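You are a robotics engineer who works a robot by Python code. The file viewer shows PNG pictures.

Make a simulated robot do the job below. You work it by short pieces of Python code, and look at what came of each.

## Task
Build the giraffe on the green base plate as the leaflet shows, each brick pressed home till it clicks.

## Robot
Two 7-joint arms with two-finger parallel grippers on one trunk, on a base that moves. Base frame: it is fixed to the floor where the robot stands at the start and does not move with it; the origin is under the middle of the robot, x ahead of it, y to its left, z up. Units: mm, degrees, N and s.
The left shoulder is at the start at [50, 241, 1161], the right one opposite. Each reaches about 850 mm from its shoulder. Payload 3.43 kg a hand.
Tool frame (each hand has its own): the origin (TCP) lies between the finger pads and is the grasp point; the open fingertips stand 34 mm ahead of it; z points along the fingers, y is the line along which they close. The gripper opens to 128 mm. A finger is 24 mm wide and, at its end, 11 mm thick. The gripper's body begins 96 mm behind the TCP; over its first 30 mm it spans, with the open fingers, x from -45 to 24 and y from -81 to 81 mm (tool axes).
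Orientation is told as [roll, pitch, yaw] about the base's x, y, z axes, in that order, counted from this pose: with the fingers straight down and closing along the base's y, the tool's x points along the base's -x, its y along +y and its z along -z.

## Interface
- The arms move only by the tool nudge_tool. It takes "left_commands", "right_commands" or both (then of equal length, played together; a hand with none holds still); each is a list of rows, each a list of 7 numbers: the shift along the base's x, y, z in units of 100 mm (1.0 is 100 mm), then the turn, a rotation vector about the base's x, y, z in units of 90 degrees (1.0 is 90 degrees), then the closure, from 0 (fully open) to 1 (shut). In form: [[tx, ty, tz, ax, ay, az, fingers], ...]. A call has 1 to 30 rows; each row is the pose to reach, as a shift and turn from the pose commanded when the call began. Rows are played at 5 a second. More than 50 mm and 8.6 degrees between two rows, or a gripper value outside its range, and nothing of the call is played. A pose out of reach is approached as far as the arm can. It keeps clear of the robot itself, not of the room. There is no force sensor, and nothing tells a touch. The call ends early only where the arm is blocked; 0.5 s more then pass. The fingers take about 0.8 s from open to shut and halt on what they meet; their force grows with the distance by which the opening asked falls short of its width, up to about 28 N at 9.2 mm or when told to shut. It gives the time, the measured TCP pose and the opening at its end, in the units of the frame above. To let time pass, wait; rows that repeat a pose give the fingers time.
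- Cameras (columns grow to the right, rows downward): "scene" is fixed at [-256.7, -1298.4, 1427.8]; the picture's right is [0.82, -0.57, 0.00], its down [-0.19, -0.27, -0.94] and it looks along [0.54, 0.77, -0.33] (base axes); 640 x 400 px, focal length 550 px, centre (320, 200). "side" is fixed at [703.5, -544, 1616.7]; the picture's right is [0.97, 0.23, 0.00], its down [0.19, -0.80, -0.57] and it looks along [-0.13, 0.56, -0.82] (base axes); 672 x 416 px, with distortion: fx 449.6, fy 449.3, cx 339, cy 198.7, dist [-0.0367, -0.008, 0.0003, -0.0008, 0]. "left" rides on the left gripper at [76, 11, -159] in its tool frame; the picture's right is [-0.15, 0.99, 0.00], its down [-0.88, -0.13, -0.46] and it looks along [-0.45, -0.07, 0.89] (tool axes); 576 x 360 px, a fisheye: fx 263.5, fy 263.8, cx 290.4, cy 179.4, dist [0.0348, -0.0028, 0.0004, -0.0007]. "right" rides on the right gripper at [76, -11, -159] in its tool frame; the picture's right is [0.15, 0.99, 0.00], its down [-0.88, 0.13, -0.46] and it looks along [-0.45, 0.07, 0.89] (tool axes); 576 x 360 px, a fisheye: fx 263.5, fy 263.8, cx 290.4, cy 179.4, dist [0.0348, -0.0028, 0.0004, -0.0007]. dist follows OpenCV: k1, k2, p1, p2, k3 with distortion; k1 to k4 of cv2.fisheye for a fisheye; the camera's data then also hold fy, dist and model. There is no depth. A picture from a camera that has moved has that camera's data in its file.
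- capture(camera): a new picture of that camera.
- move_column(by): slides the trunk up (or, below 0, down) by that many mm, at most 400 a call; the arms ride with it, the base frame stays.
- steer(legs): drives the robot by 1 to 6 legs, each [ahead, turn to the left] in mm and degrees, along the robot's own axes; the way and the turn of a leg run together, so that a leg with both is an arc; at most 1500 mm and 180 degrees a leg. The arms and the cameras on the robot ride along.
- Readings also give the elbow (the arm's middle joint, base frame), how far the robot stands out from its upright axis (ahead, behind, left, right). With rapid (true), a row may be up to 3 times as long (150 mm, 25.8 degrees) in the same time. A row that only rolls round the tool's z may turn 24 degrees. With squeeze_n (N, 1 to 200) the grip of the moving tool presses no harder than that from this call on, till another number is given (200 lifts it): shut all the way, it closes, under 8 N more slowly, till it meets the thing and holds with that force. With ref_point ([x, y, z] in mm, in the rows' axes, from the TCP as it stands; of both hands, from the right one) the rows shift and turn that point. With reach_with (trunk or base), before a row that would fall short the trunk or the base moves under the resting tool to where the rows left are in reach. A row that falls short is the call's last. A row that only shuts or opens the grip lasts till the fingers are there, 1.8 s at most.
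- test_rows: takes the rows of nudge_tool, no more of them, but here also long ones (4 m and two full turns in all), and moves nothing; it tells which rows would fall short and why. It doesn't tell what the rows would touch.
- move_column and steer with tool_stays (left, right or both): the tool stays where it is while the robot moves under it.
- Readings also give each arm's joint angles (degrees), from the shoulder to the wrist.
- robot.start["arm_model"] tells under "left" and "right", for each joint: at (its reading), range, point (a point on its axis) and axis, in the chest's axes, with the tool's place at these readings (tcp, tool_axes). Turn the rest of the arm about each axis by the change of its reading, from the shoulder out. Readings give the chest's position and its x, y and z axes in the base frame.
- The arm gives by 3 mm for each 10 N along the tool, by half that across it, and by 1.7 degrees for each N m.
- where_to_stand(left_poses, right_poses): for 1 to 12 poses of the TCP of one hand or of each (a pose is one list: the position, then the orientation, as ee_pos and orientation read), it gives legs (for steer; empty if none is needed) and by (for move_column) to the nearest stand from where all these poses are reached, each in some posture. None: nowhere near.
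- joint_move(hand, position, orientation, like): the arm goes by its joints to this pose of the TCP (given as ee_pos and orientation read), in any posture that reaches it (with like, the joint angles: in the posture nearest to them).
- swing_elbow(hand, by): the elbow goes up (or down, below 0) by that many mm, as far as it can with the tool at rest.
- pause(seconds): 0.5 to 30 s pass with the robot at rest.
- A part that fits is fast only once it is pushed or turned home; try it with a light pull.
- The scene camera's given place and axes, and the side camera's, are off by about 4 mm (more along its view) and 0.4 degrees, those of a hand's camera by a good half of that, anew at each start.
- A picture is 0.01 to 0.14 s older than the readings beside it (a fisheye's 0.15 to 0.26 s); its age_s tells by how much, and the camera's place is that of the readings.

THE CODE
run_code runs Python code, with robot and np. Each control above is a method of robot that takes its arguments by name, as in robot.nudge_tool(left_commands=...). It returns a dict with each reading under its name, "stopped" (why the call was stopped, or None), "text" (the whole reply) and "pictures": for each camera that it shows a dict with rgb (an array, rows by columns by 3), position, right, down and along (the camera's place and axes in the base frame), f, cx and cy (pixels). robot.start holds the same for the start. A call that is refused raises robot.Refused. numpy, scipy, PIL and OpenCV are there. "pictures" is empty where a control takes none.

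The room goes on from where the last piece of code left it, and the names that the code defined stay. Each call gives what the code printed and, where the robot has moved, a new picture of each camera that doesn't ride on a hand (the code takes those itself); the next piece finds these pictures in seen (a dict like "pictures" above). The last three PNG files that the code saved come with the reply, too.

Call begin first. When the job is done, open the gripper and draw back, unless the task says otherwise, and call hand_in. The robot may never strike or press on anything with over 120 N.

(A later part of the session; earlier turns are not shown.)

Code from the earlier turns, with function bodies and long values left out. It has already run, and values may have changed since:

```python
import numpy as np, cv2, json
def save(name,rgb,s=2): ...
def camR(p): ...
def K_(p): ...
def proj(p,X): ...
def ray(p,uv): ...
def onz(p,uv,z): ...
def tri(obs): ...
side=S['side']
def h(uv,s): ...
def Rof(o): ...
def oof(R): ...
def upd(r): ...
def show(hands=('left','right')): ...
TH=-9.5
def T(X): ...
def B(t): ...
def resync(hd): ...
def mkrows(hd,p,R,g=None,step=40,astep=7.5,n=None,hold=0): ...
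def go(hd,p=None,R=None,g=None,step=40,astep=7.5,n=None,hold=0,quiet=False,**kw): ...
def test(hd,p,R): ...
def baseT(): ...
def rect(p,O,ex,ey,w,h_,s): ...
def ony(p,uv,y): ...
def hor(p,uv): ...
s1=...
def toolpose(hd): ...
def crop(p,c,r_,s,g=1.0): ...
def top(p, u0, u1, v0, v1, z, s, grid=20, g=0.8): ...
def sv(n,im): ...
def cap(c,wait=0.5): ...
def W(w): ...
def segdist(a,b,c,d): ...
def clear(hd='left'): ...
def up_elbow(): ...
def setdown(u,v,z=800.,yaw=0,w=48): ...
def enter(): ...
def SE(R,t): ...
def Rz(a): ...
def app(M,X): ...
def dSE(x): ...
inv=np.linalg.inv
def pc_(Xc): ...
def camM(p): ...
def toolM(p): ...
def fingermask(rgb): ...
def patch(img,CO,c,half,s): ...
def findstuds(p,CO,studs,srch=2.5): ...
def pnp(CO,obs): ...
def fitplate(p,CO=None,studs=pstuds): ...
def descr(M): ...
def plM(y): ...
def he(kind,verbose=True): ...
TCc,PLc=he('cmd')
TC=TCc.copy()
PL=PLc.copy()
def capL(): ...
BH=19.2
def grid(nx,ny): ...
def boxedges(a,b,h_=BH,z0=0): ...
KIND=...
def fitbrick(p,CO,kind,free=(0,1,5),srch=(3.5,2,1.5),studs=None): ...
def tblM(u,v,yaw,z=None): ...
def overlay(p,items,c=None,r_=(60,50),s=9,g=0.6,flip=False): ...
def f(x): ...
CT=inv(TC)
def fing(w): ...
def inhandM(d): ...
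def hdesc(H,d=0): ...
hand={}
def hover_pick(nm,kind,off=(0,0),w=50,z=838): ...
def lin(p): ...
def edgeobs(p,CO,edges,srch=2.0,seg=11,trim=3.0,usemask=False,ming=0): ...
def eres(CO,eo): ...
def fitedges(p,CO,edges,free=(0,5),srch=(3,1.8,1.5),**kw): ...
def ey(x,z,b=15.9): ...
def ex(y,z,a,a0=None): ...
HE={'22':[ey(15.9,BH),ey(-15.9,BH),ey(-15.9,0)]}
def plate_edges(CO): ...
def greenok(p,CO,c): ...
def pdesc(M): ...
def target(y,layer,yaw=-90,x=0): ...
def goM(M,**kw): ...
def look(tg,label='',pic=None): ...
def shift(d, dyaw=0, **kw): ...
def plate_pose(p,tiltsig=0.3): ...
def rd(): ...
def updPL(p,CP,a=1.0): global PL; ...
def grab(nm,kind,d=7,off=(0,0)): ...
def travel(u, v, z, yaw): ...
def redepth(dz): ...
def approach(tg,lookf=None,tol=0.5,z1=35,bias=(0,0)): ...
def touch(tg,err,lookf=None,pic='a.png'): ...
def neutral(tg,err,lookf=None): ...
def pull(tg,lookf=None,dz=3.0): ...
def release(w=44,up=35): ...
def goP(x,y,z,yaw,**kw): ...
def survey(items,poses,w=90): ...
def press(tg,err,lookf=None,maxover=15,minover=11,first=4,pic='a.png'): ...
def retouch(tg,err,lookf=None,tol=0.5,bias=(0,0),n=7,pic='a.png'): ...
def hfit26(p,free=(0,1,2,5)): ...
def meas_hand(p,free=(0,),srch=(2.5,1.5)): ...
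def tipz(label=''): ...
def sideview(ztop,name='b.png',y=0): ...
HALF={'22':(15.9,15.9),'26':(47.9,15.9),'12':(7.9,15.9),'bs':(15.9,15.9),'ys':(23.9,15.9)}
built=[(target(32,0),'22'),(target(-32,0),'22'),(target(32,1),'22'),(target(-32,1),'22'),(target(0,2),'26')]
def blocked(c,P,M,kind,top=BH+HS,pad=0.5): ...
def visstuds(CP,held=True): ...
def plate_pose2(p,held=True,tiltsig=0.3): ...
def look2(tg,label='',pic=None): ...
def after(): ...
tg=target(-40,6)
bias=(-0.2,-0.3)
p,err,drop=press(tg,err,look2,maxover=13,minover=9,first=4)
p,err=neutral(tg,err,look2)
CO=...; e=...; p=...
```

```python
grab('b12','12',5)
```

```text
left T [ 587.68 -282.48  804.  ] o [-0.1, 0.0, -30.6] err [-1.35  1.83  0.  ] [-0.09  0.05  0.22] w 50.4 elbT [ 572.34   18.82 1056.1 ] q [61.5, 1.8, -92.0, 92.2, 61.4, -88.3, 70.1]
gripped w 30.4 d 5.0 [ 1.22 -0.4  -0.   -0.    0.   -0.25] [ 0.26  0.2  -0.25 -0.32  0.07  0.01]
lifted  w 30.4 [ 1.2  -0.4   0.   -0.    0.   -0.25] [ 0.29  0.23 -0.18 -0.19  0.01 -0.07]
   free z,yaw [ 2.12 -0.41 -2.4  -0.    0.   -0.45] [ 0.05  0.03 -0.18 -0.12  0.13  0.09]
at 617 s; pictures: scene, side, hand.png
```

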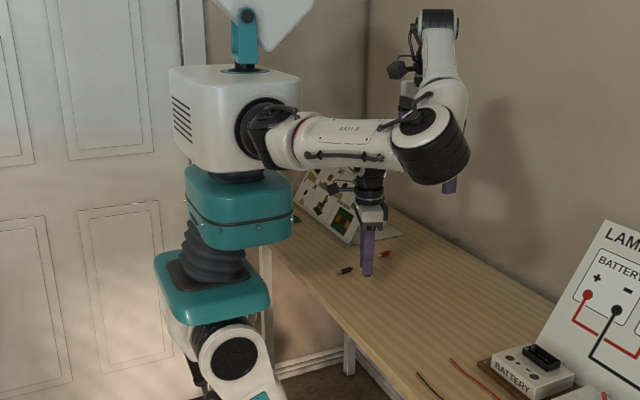

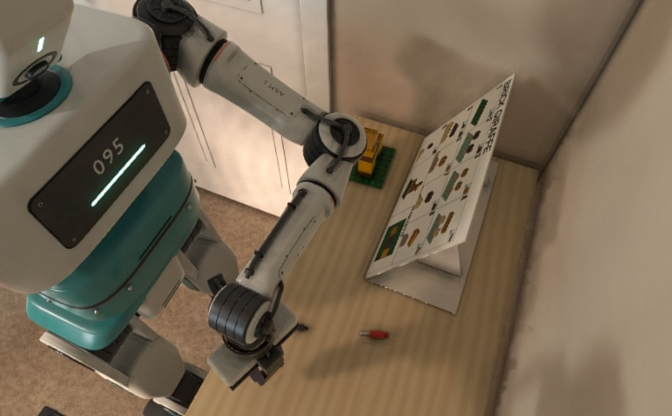

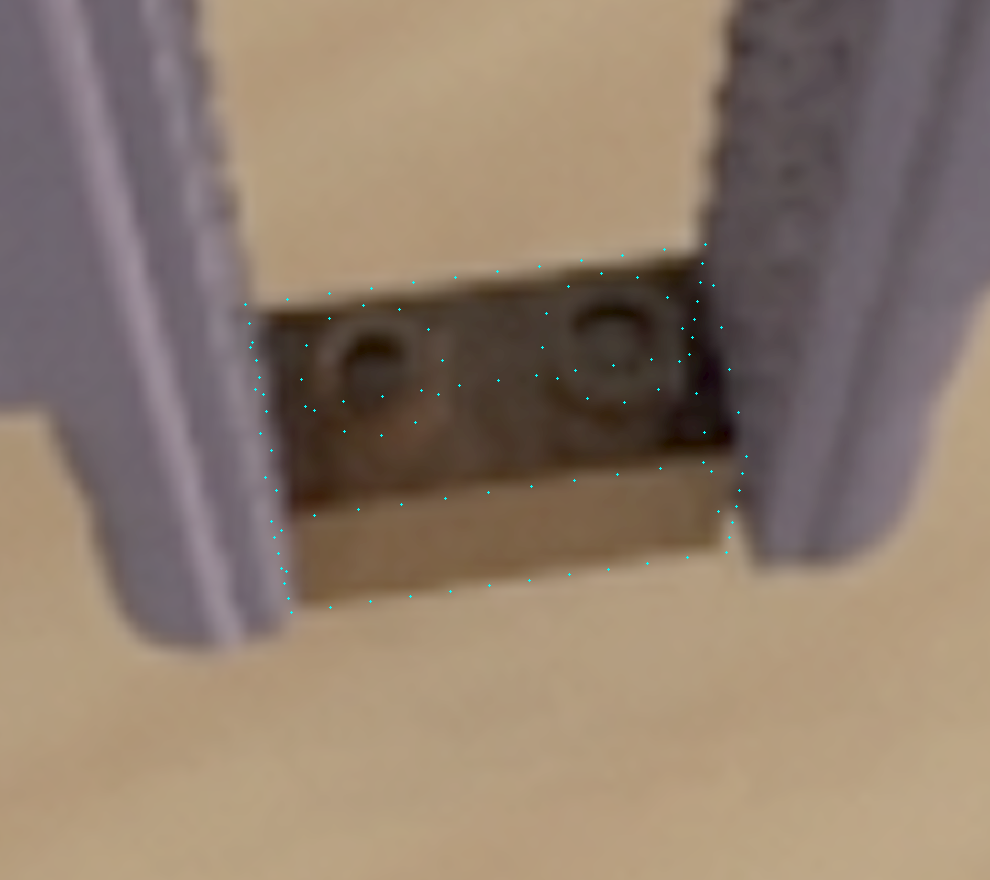

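```python
tg=target(-24,7); bias=(-0.2,-0.45)
travel(600,-150,950,-25); travel(560,100,1005,-70)
p,err=approach(tg,look2,tol=0.5,bias=bias); p,err=touch(tg,err,look2)
p2_,err=retouch(tg,err,look2,tol=0.45,bias=bias)
```

```text
high n (25, 6) 0.24 err [ 1.77  1.38 36.1  -0.58  0.12 -0.13] plate only [ 1.13 -0.26 35.87] cmdz 35.0 readz 35.0 hand dx 0.03 w 30.4
hover n (20, 6) 0.25 err [-1.4  -1.16  9.54 -0.33  0.04 -0.08] plate only [-1.09 -2.15  9.45] cmdz 8.9 readz 7.4 hand dx 0.01 w 30.4
hover n (23, 6) 0.27 err [-0.11 -1.67  7.41 -0.37  0.21  0.  ] plate only [-0.31 -2.89  7.03] cmdz 7.5 readz 7.0 hand dx -0.07 w 30.4
hover n (20, 6) 0.27 err [-0.73 -0.21  7.18 -0.38  0.15  0.07] plate only [-0.86 -1.22  6.75] cmdz 7.5 readz 7.8 hand dx -0.03 w 30.4
hover n (20, 6) 0.24 err [-0.7  -0.39  7.52 -0.36  0.19 -0.09] plate only [-1.07 -1.31  7.21] cmdz 7.8 readz 7.8 hand dx -0.04 w 30.4
hover n (19, 6) 0.23 err [-0.63 -0.4   7.4  -0.37  0.25 -0.09] plate only [-1.05 -1.29  7.1 ] cmdz 7.7 readz 7.8 hand dx -0.01 w 30.4
touch n (18, 6) 0.33 err [ 0.27  0.42  5.7  -0.59  0.07 -0.11] plate only [ 0.09 -0.97  5.21] cmdz 2.6 readz 4.0 hand dx -0.17 w 30.4
touch n (16, 6) 0.25 err [ 0.22  0.29  5.42 -0.53 -0.02 -0.05] plate only [ 0.18 -1.35  4.87] cmdz 1.1 readz 4.0 hand dx -0.18 w 30.4
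retouch n (19, 6) 0.30 err [-0.    0.2   5.33 -0.33  0.02  0.01] plate only [-0.52 -0.79  4.81] cmdz 1.1 readz 5.8 hand dx -0.18 w 30.4
retouch n (20, 6) 0.34 err [-0.29 -0.5   3.19 -0.48  0.14 -0.14] plate only [-0.93 -1.93  2.59] cmdz 1.1 readz 3.8 hand dx -0.18 w 30.4
at 634 s; pictures: scene, side, a.png
```

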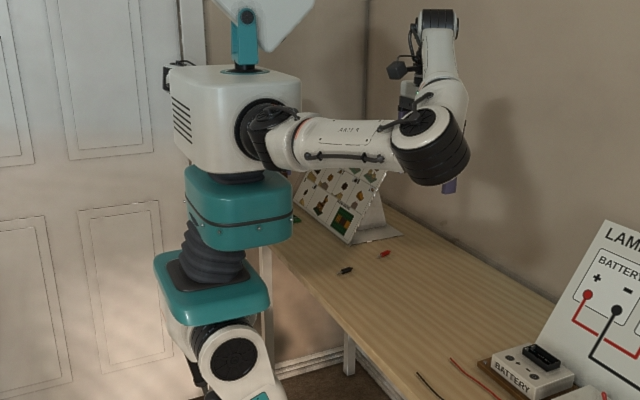

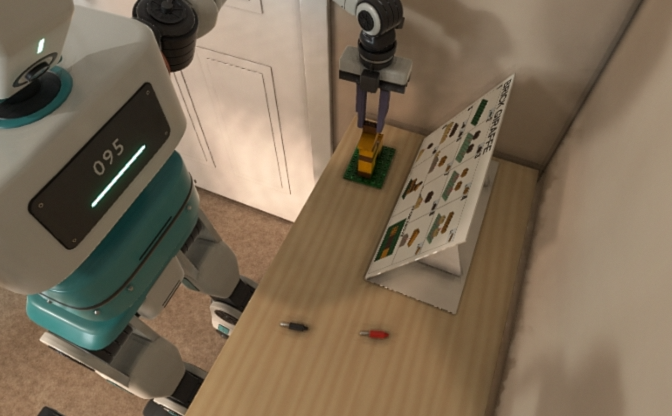

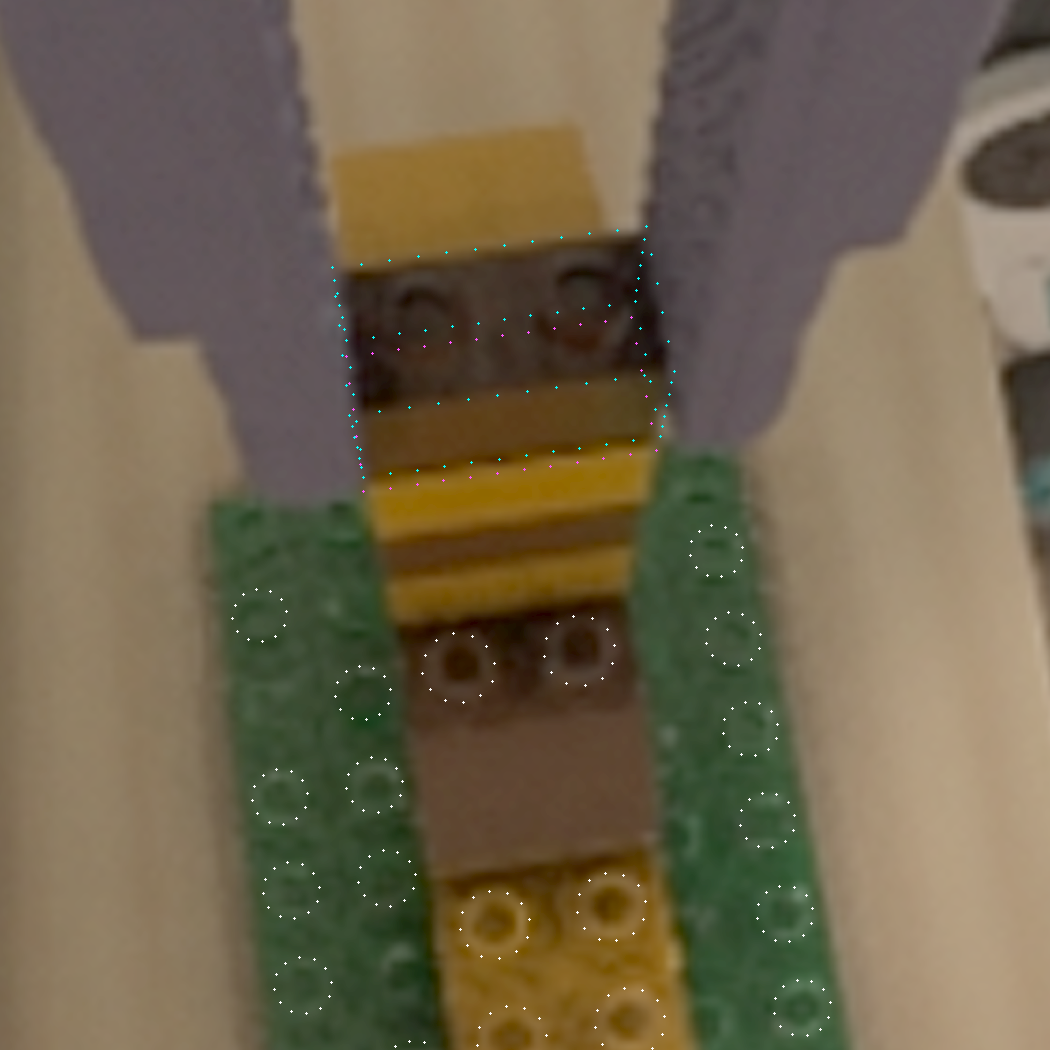

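```python
p,err,drop=press(tg,err,look2,maxover=10,minover=9,first=4)
p,err=neutral(tg,err,look2)
```

```text
press 4 n (18, 6) 0.27 err [-0.56 -0.91  0.15 -0.29  0.07 -0.34] plate only [-0.72 -1.44 -0.35] cmdz -2.9 readz -0.3 hand dx -0.04 w 30.4
press 6.5 n (21, 6) 0.28 err [-0.49 -0.95  0.4  -0.24  0.03 -0.27] plate only [-0.46 -1.44  0.39] cmdz -5.4 readz -0.3 hand dx -0.03 w 30.4
press 9.0 n (17, 6) 0.26 err [-0.45 -0.61  1.2  -0.37 -0.04 -0.19] plate only [-0.32 -1.57  0.9 ] cmdz -7.9 readz -0.4 hand dx -0.02 w 30.4
dropped 2.0
neutral n (20, 6) 0.32 err [-0.51 -0.85  0.54 -0.29  0.04 -0.26] plate only [-0.86 -1.59  0.02] cmdz 1.2 readz -0.1 hand dx -0.03 w 30.4
at 638 s; pictures: scene, side, a.png
```

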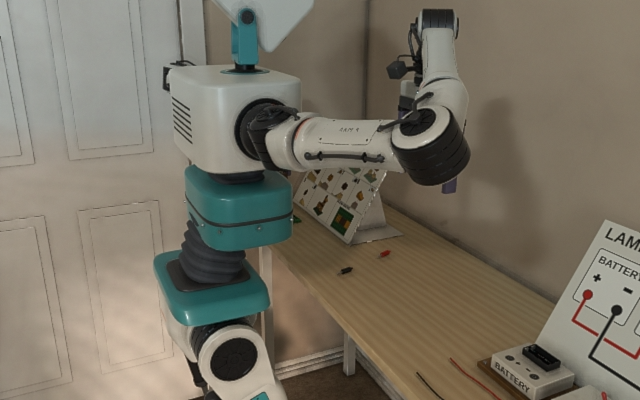

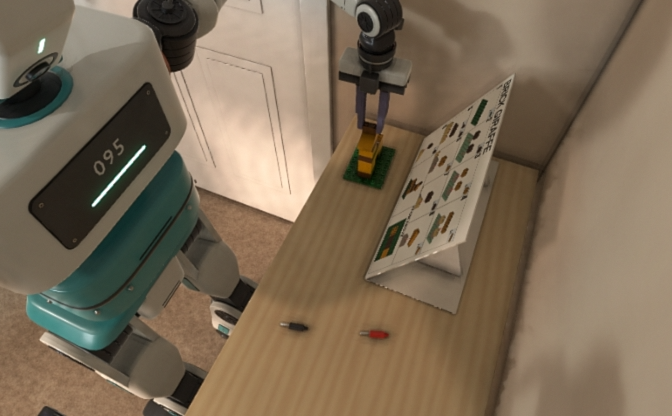

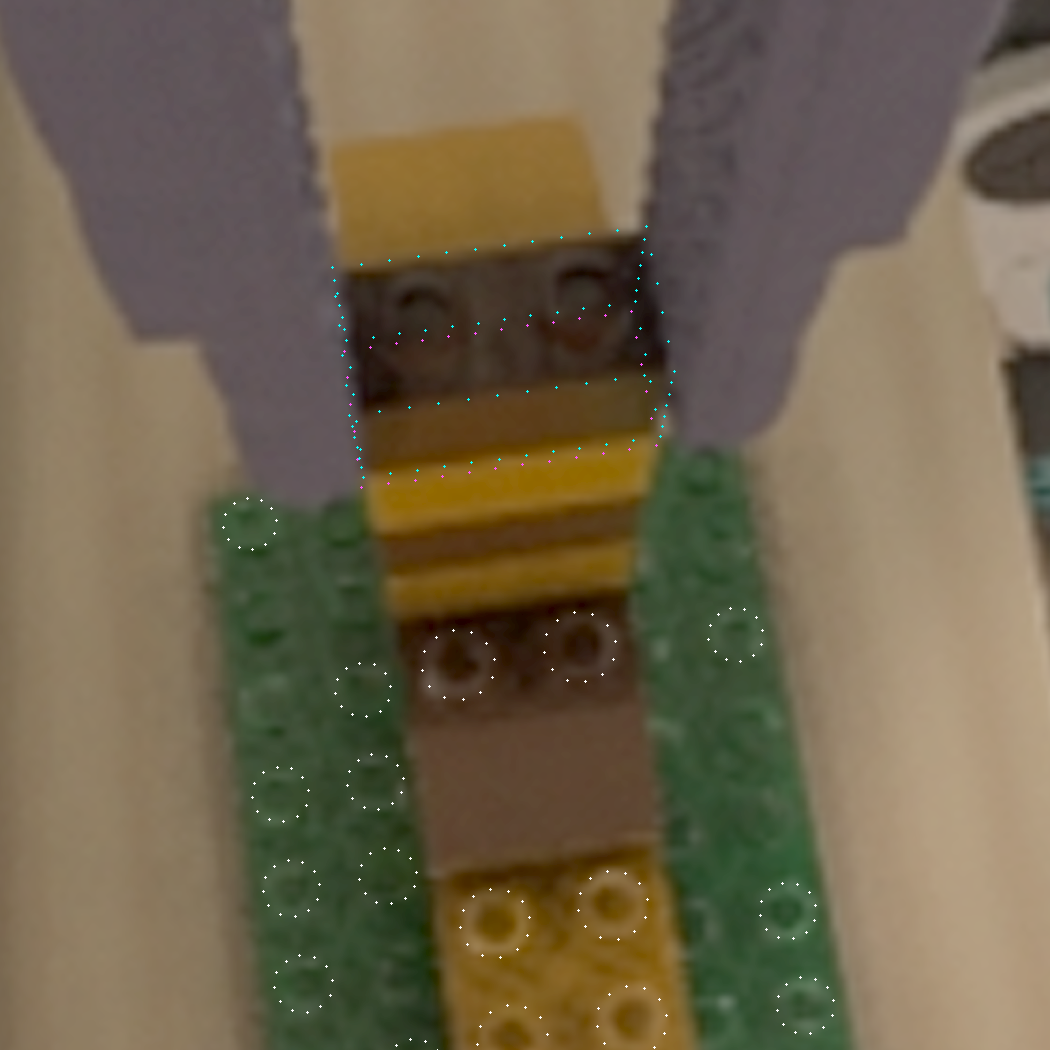

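```python
release(w=46,up=45); built.append((tg,'12')); after()
goP(0,-15,154+34+45,-45,g=W(120)); goP(0,-15,154+34+45,0)
go('left',B([610,242,985]),[0,-38,TH+2]); p=capL(); CP=inv(p['Mr'])@PL; pv1=p
sv('a.png',crop(p,pc_(app(CP,[0,-10,118]))[0],(95,75),7,0.7)[0][::-1,::-1])
go('left',B([560,250,985]),[0,-22,TH+2]); p=capL(); CP=inv(p['Mr'])@PL; pv2=p
sv('b.png',crop(p,pc_(app(CP,[0,-5,80]))[0],(85,80),7,0.7)[0][::-1,::-1])
```

```text
PL [576.01 257.09   2.72]
left T [609.17 241.66 984.1 ] o [-0.2, -38.3, -7.5] err [-0.88 -0.2  -0.9 ] [-0.2  -0.28 -0.12] w 119.8 elbT [ 182.    310.19 1258.3 ] q [66.7, 118.3, -82.6, 135.8, 68.0, -38.1, 32.3]
left T [560.14 251.7  984.7 ] o [0.2, -22.0, -7.6] err [ 0.42  1.66 -0.3 ] [ 0.18 -0.02 -0.03] w 119.8 elbT [ 185.21  303.13 1269.  ] q [64.4, 119.2, -73.6, 133.6, 86.7, -56.3, 20.7]
at 648 s; pictures: scene, side, a.png, b.png
```

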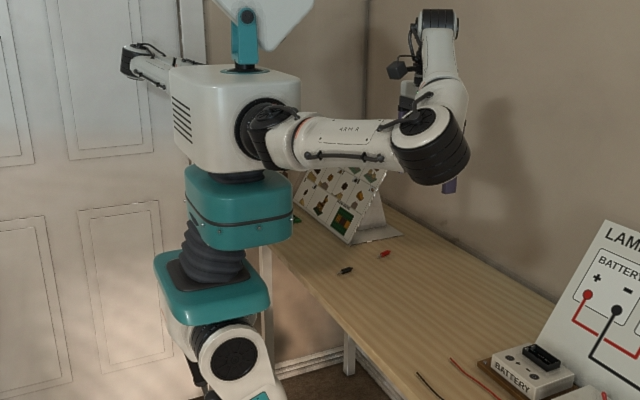

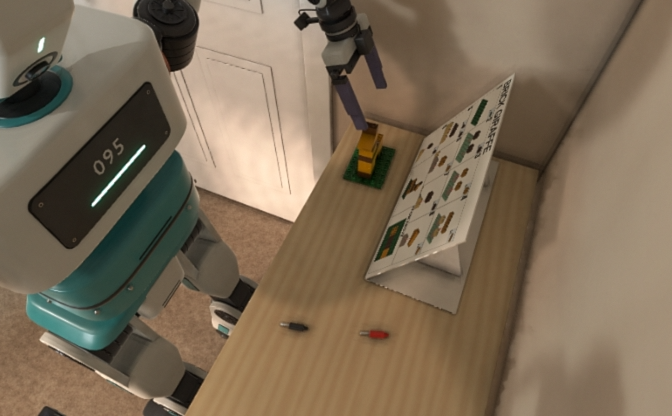

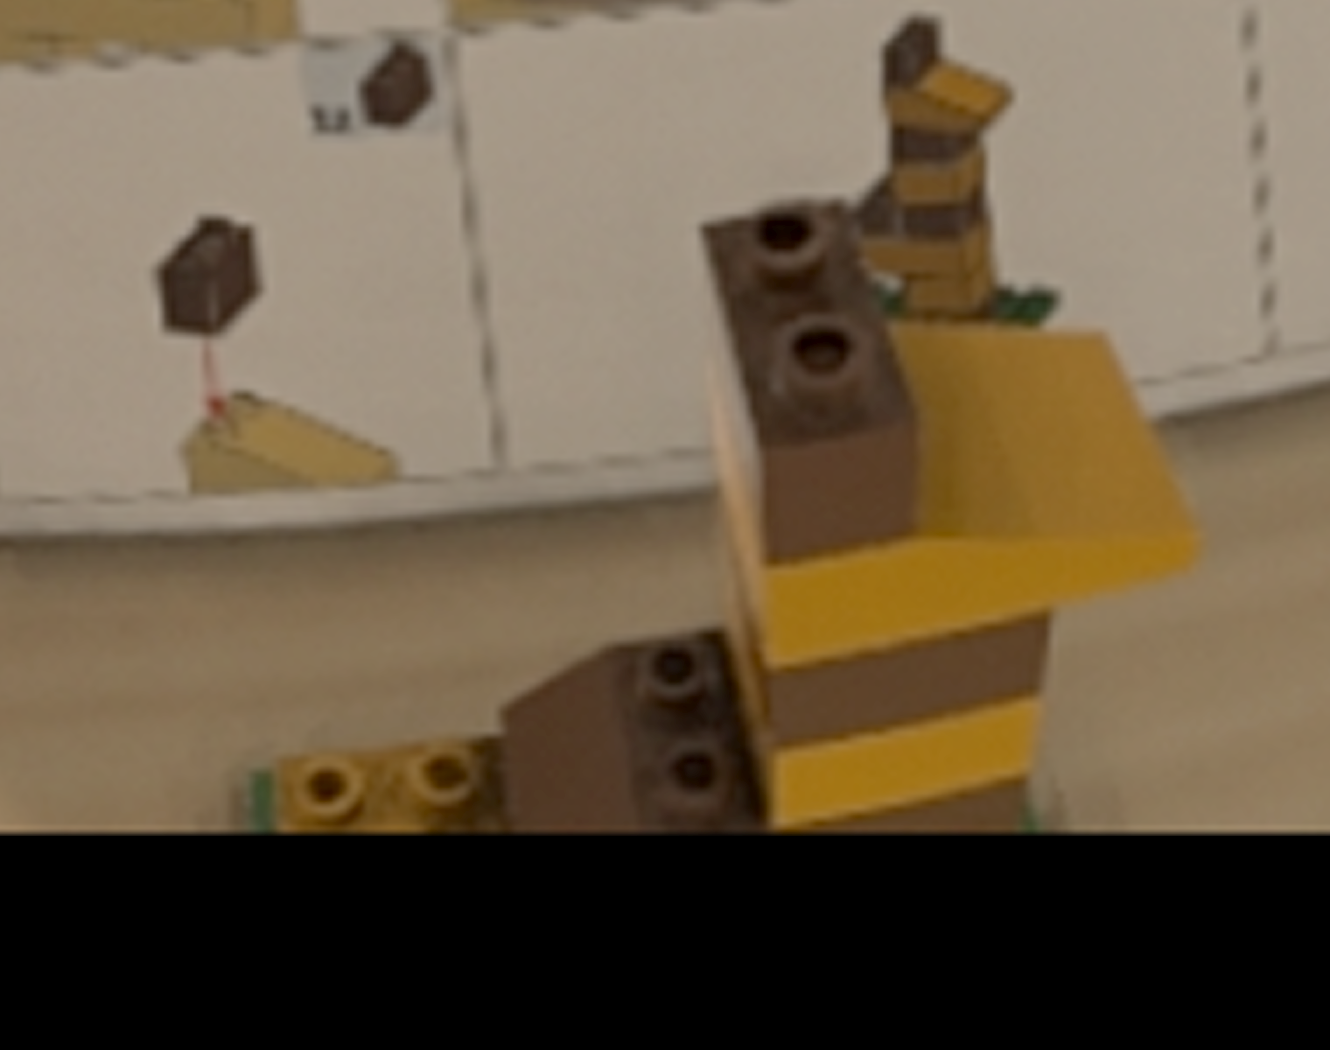

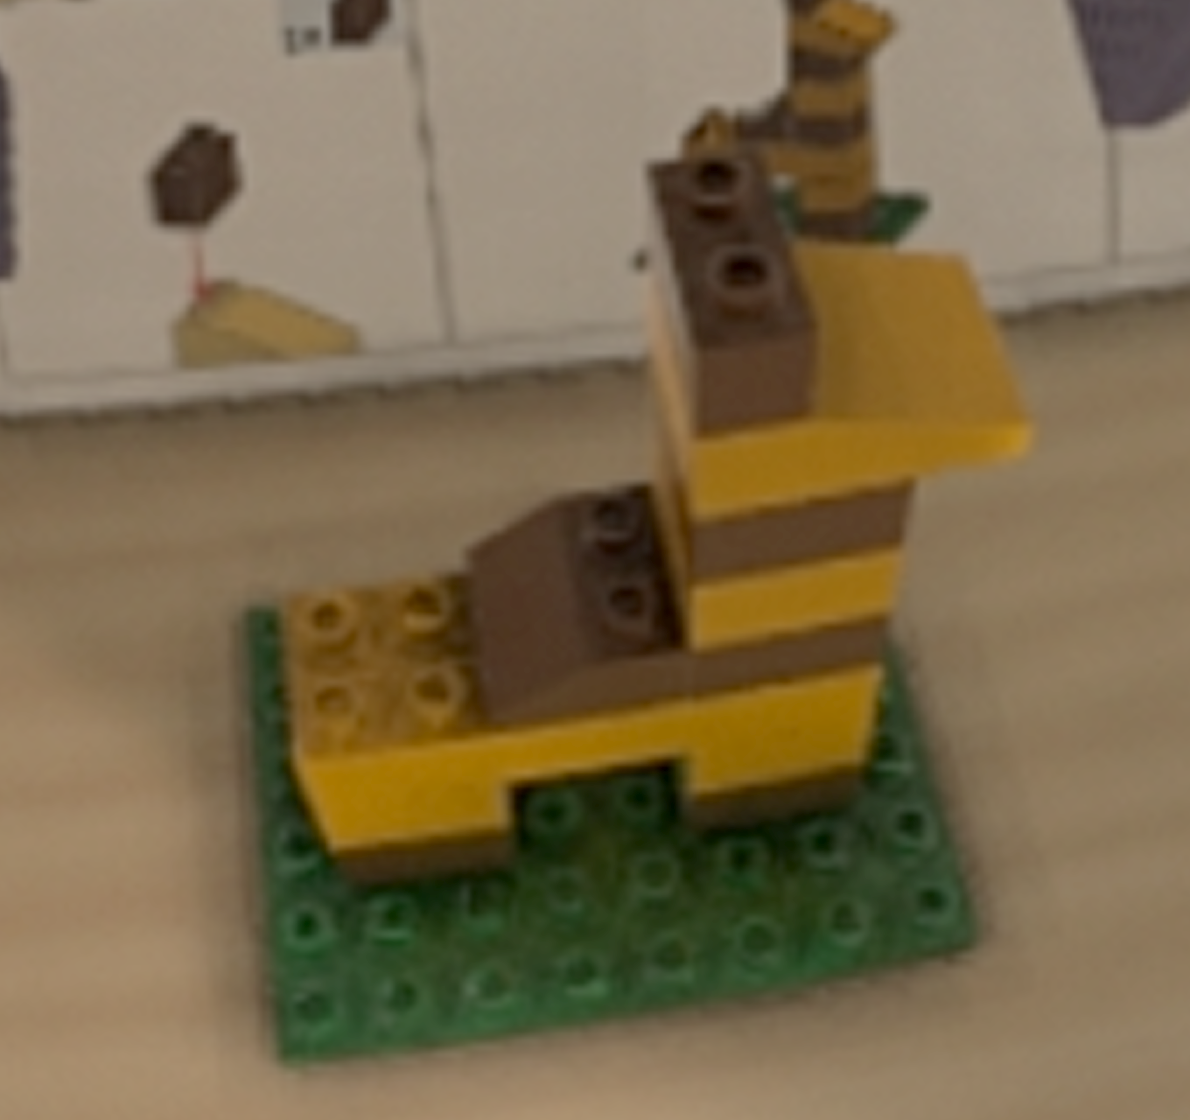

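```python
p=pv2; CP,n,e,X=plate_pose2(p,held=False); print(n,e)
items=[]
for M,k in built:
    a,b=HALF[k]; items.append((CP@M,[],[ex(-b,0,a),ex(-b,BH,a) if k in('22','26','12') else ex(-b,0,a)]))
items.append((CP@built[-1][0],KIND['12']['st'],[]))
sv('a.png',overlay(p,items,c=pc_(app(CP,[0,-5,80]))[0],r_=(70,80),s=8,g=0.7,flip=True))
go('left',B([560,200,1040]),[0,0,TH],g=0.)
go('left',B([520,60,1080]),[0,0,TH])
s1=cap('side'); d=np.abs(cv2.GaussianBlur(s1['rgb'],(0,0),1).astype(int)-cv2.GaussianBlur(side['rgb'],(0,0),1)).sum(2)
both=np.hstack([side['rgb'][60:416,240:560],s1['rgb'][60:416,240:560]]); save('b.png',both,2.3)
print('plate start',descr(PLc)[[0,1,5]],'now',descr(PL)[[0,1,5]]); show()
```

```text
(16, 8) 0.2488007809398949
Traceback (most recent call last):
  File "code90", line 7, in <module>
    sv('a.png',overlay(p,items,c=pc_(app(CP,[0,-5,80]))[0],r_=(70,80),s=8,g=0.7,flip=True))
               ~~~~~~~^^^^^^^^^^^^^^^^^^^^^^^^^^^^^^^^^^^^^^^^^^^^^^^^^^^^^^^^^^^^^^^^^^^^
  File "code33", line 31, in overlay
    n=max(2,int(np.linalg.norm(e[1]-e[0])/2.5)); P=f(pc_(app(CO,np.linspace(e[0],e[1],n))))
                               ~~~~^~~~~
TypeError: unsupported operand type(s) for -: 'tuple' and 'tuple'
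at 648 s; pictures: none, as the robot has not moved
```

```python
items=[(a,b,np.array(c,float)) for a,b,c in items]
sv('a.png',overlay(p,items,c=pc_(app(CP,[0,-5,80]))[0],r_=(70,80),s=8,g=0.7,flip=True))
go('left',B([560,200,1040]),[0,0,TH],g=0.)
go('left',B([520,60,1080]),[0,0,TH])
s1=cap('side')
both=np.hstack([side['rgb'][60:416,240:560],s1['rgb'][60:416,240:560]]); save('b.png',both,2.3)
print('plate start',descr(PLc)[[0,1,5]],'now',descr(PL)[[0,1,5]]); show()
```

```text
left T [ 558.4  199.7 1040.2] o [0.1, -0.4, -9.3] err [-1.63 -0.03  0.2 ] [ 0.03 -0.41  0.2 ] w 127.8 elbT [ 293.38  336.54 1224.6 ] q [62.1, 96.0, -48.8, 125.5, 99.9, -98.9, 31.4]
left T [ 518.13   60.45 1079.7 ] o [0.1, 0.2, -9.3] err [-1.77  0.75 -0.3 ] [0.13 0.18 0.2 ] w 127.8 elbT [ 418.45  313.77 1195.7 ] q [78.2, 70.8, -47.6, 140.5, 112.7, -112.5, 72.9]
plate start [578.45 250.77   2.05] now [576.01 257.09   2.72]
left [521.2, -26.0, 1079.6] [-0.2, 0.2, -9.3] w 127.8 elb [462.3, 244.2, 1195.9] q [78.0, 71.0, -47.5, 140.4, 112.7, -112.4, 72.7]
right [461.5, -616.7, 1150.2] [0.1, 0.0, -9.4] w 128.1 elb [269.4, -805.7, 1247.5] q [111.4, 74.1, -74.4, 124.4, -62.5, 115.3, -122.5]
base [213.2, -251.6, -9.7] out [350.0, 280.0, 596.0, 599.0] chest [215.2, -252.0, 1205.3] stopped None t 650.5
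at 650 s; pictures: scene, side, a.png, b.png
```

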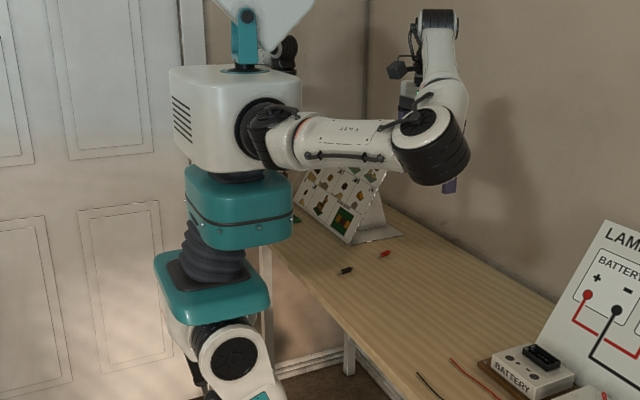

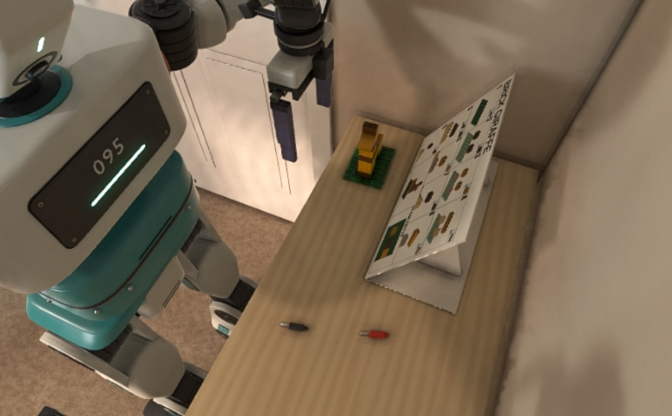

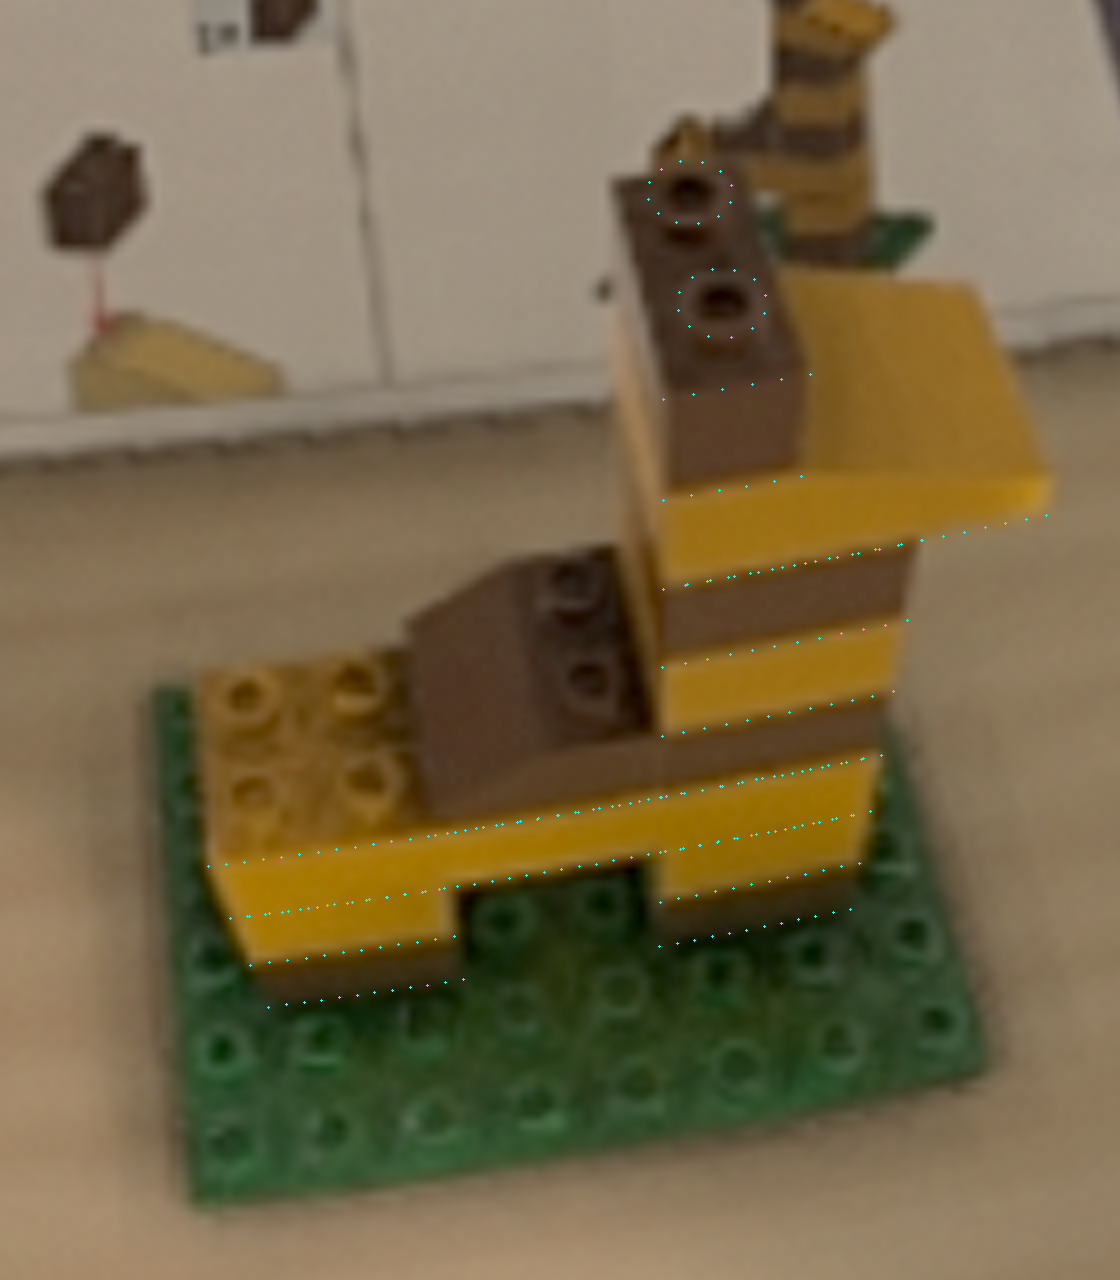

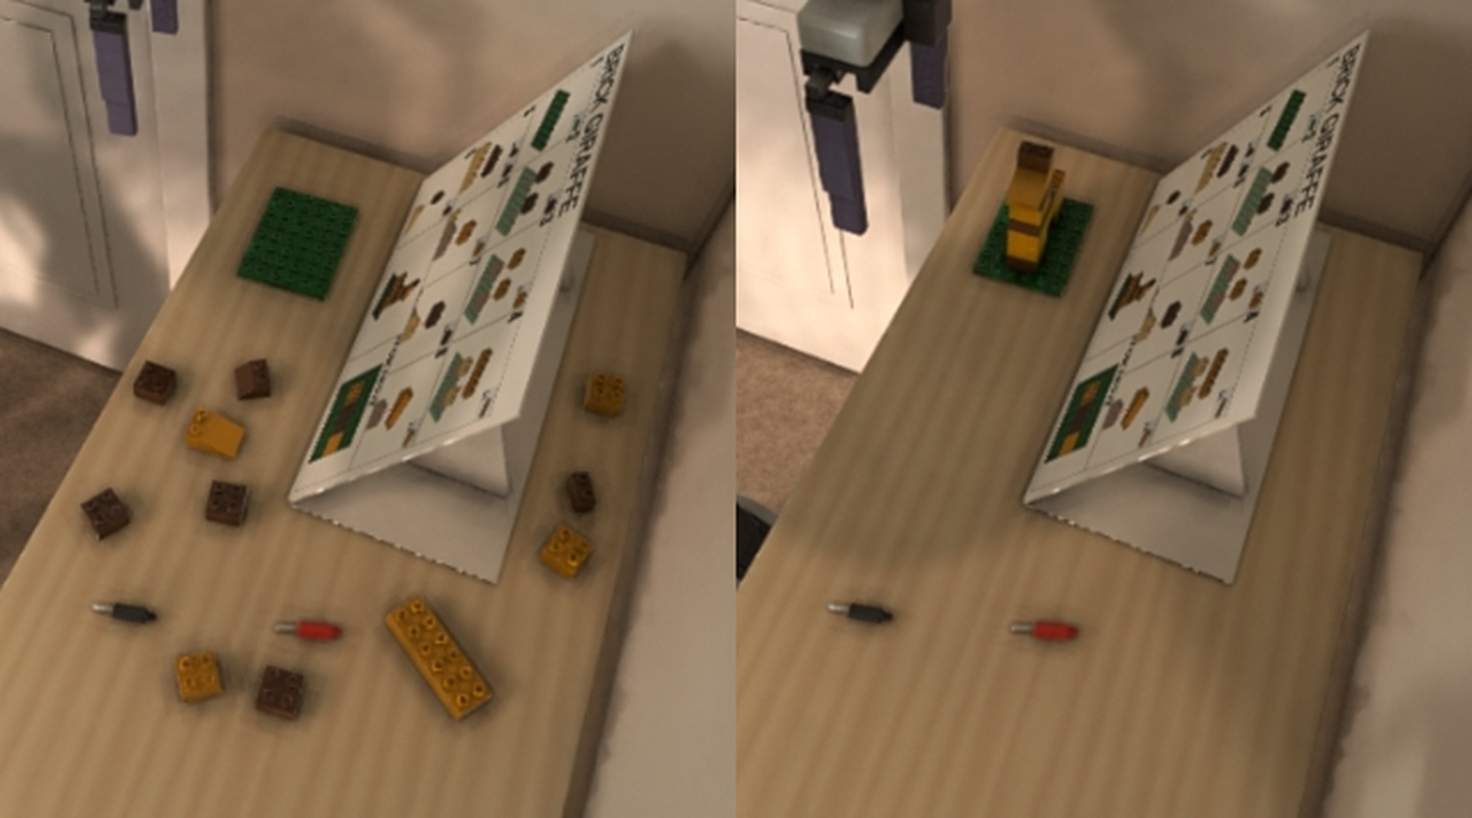

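Request:
hand_in()

```text
Handed in.
```

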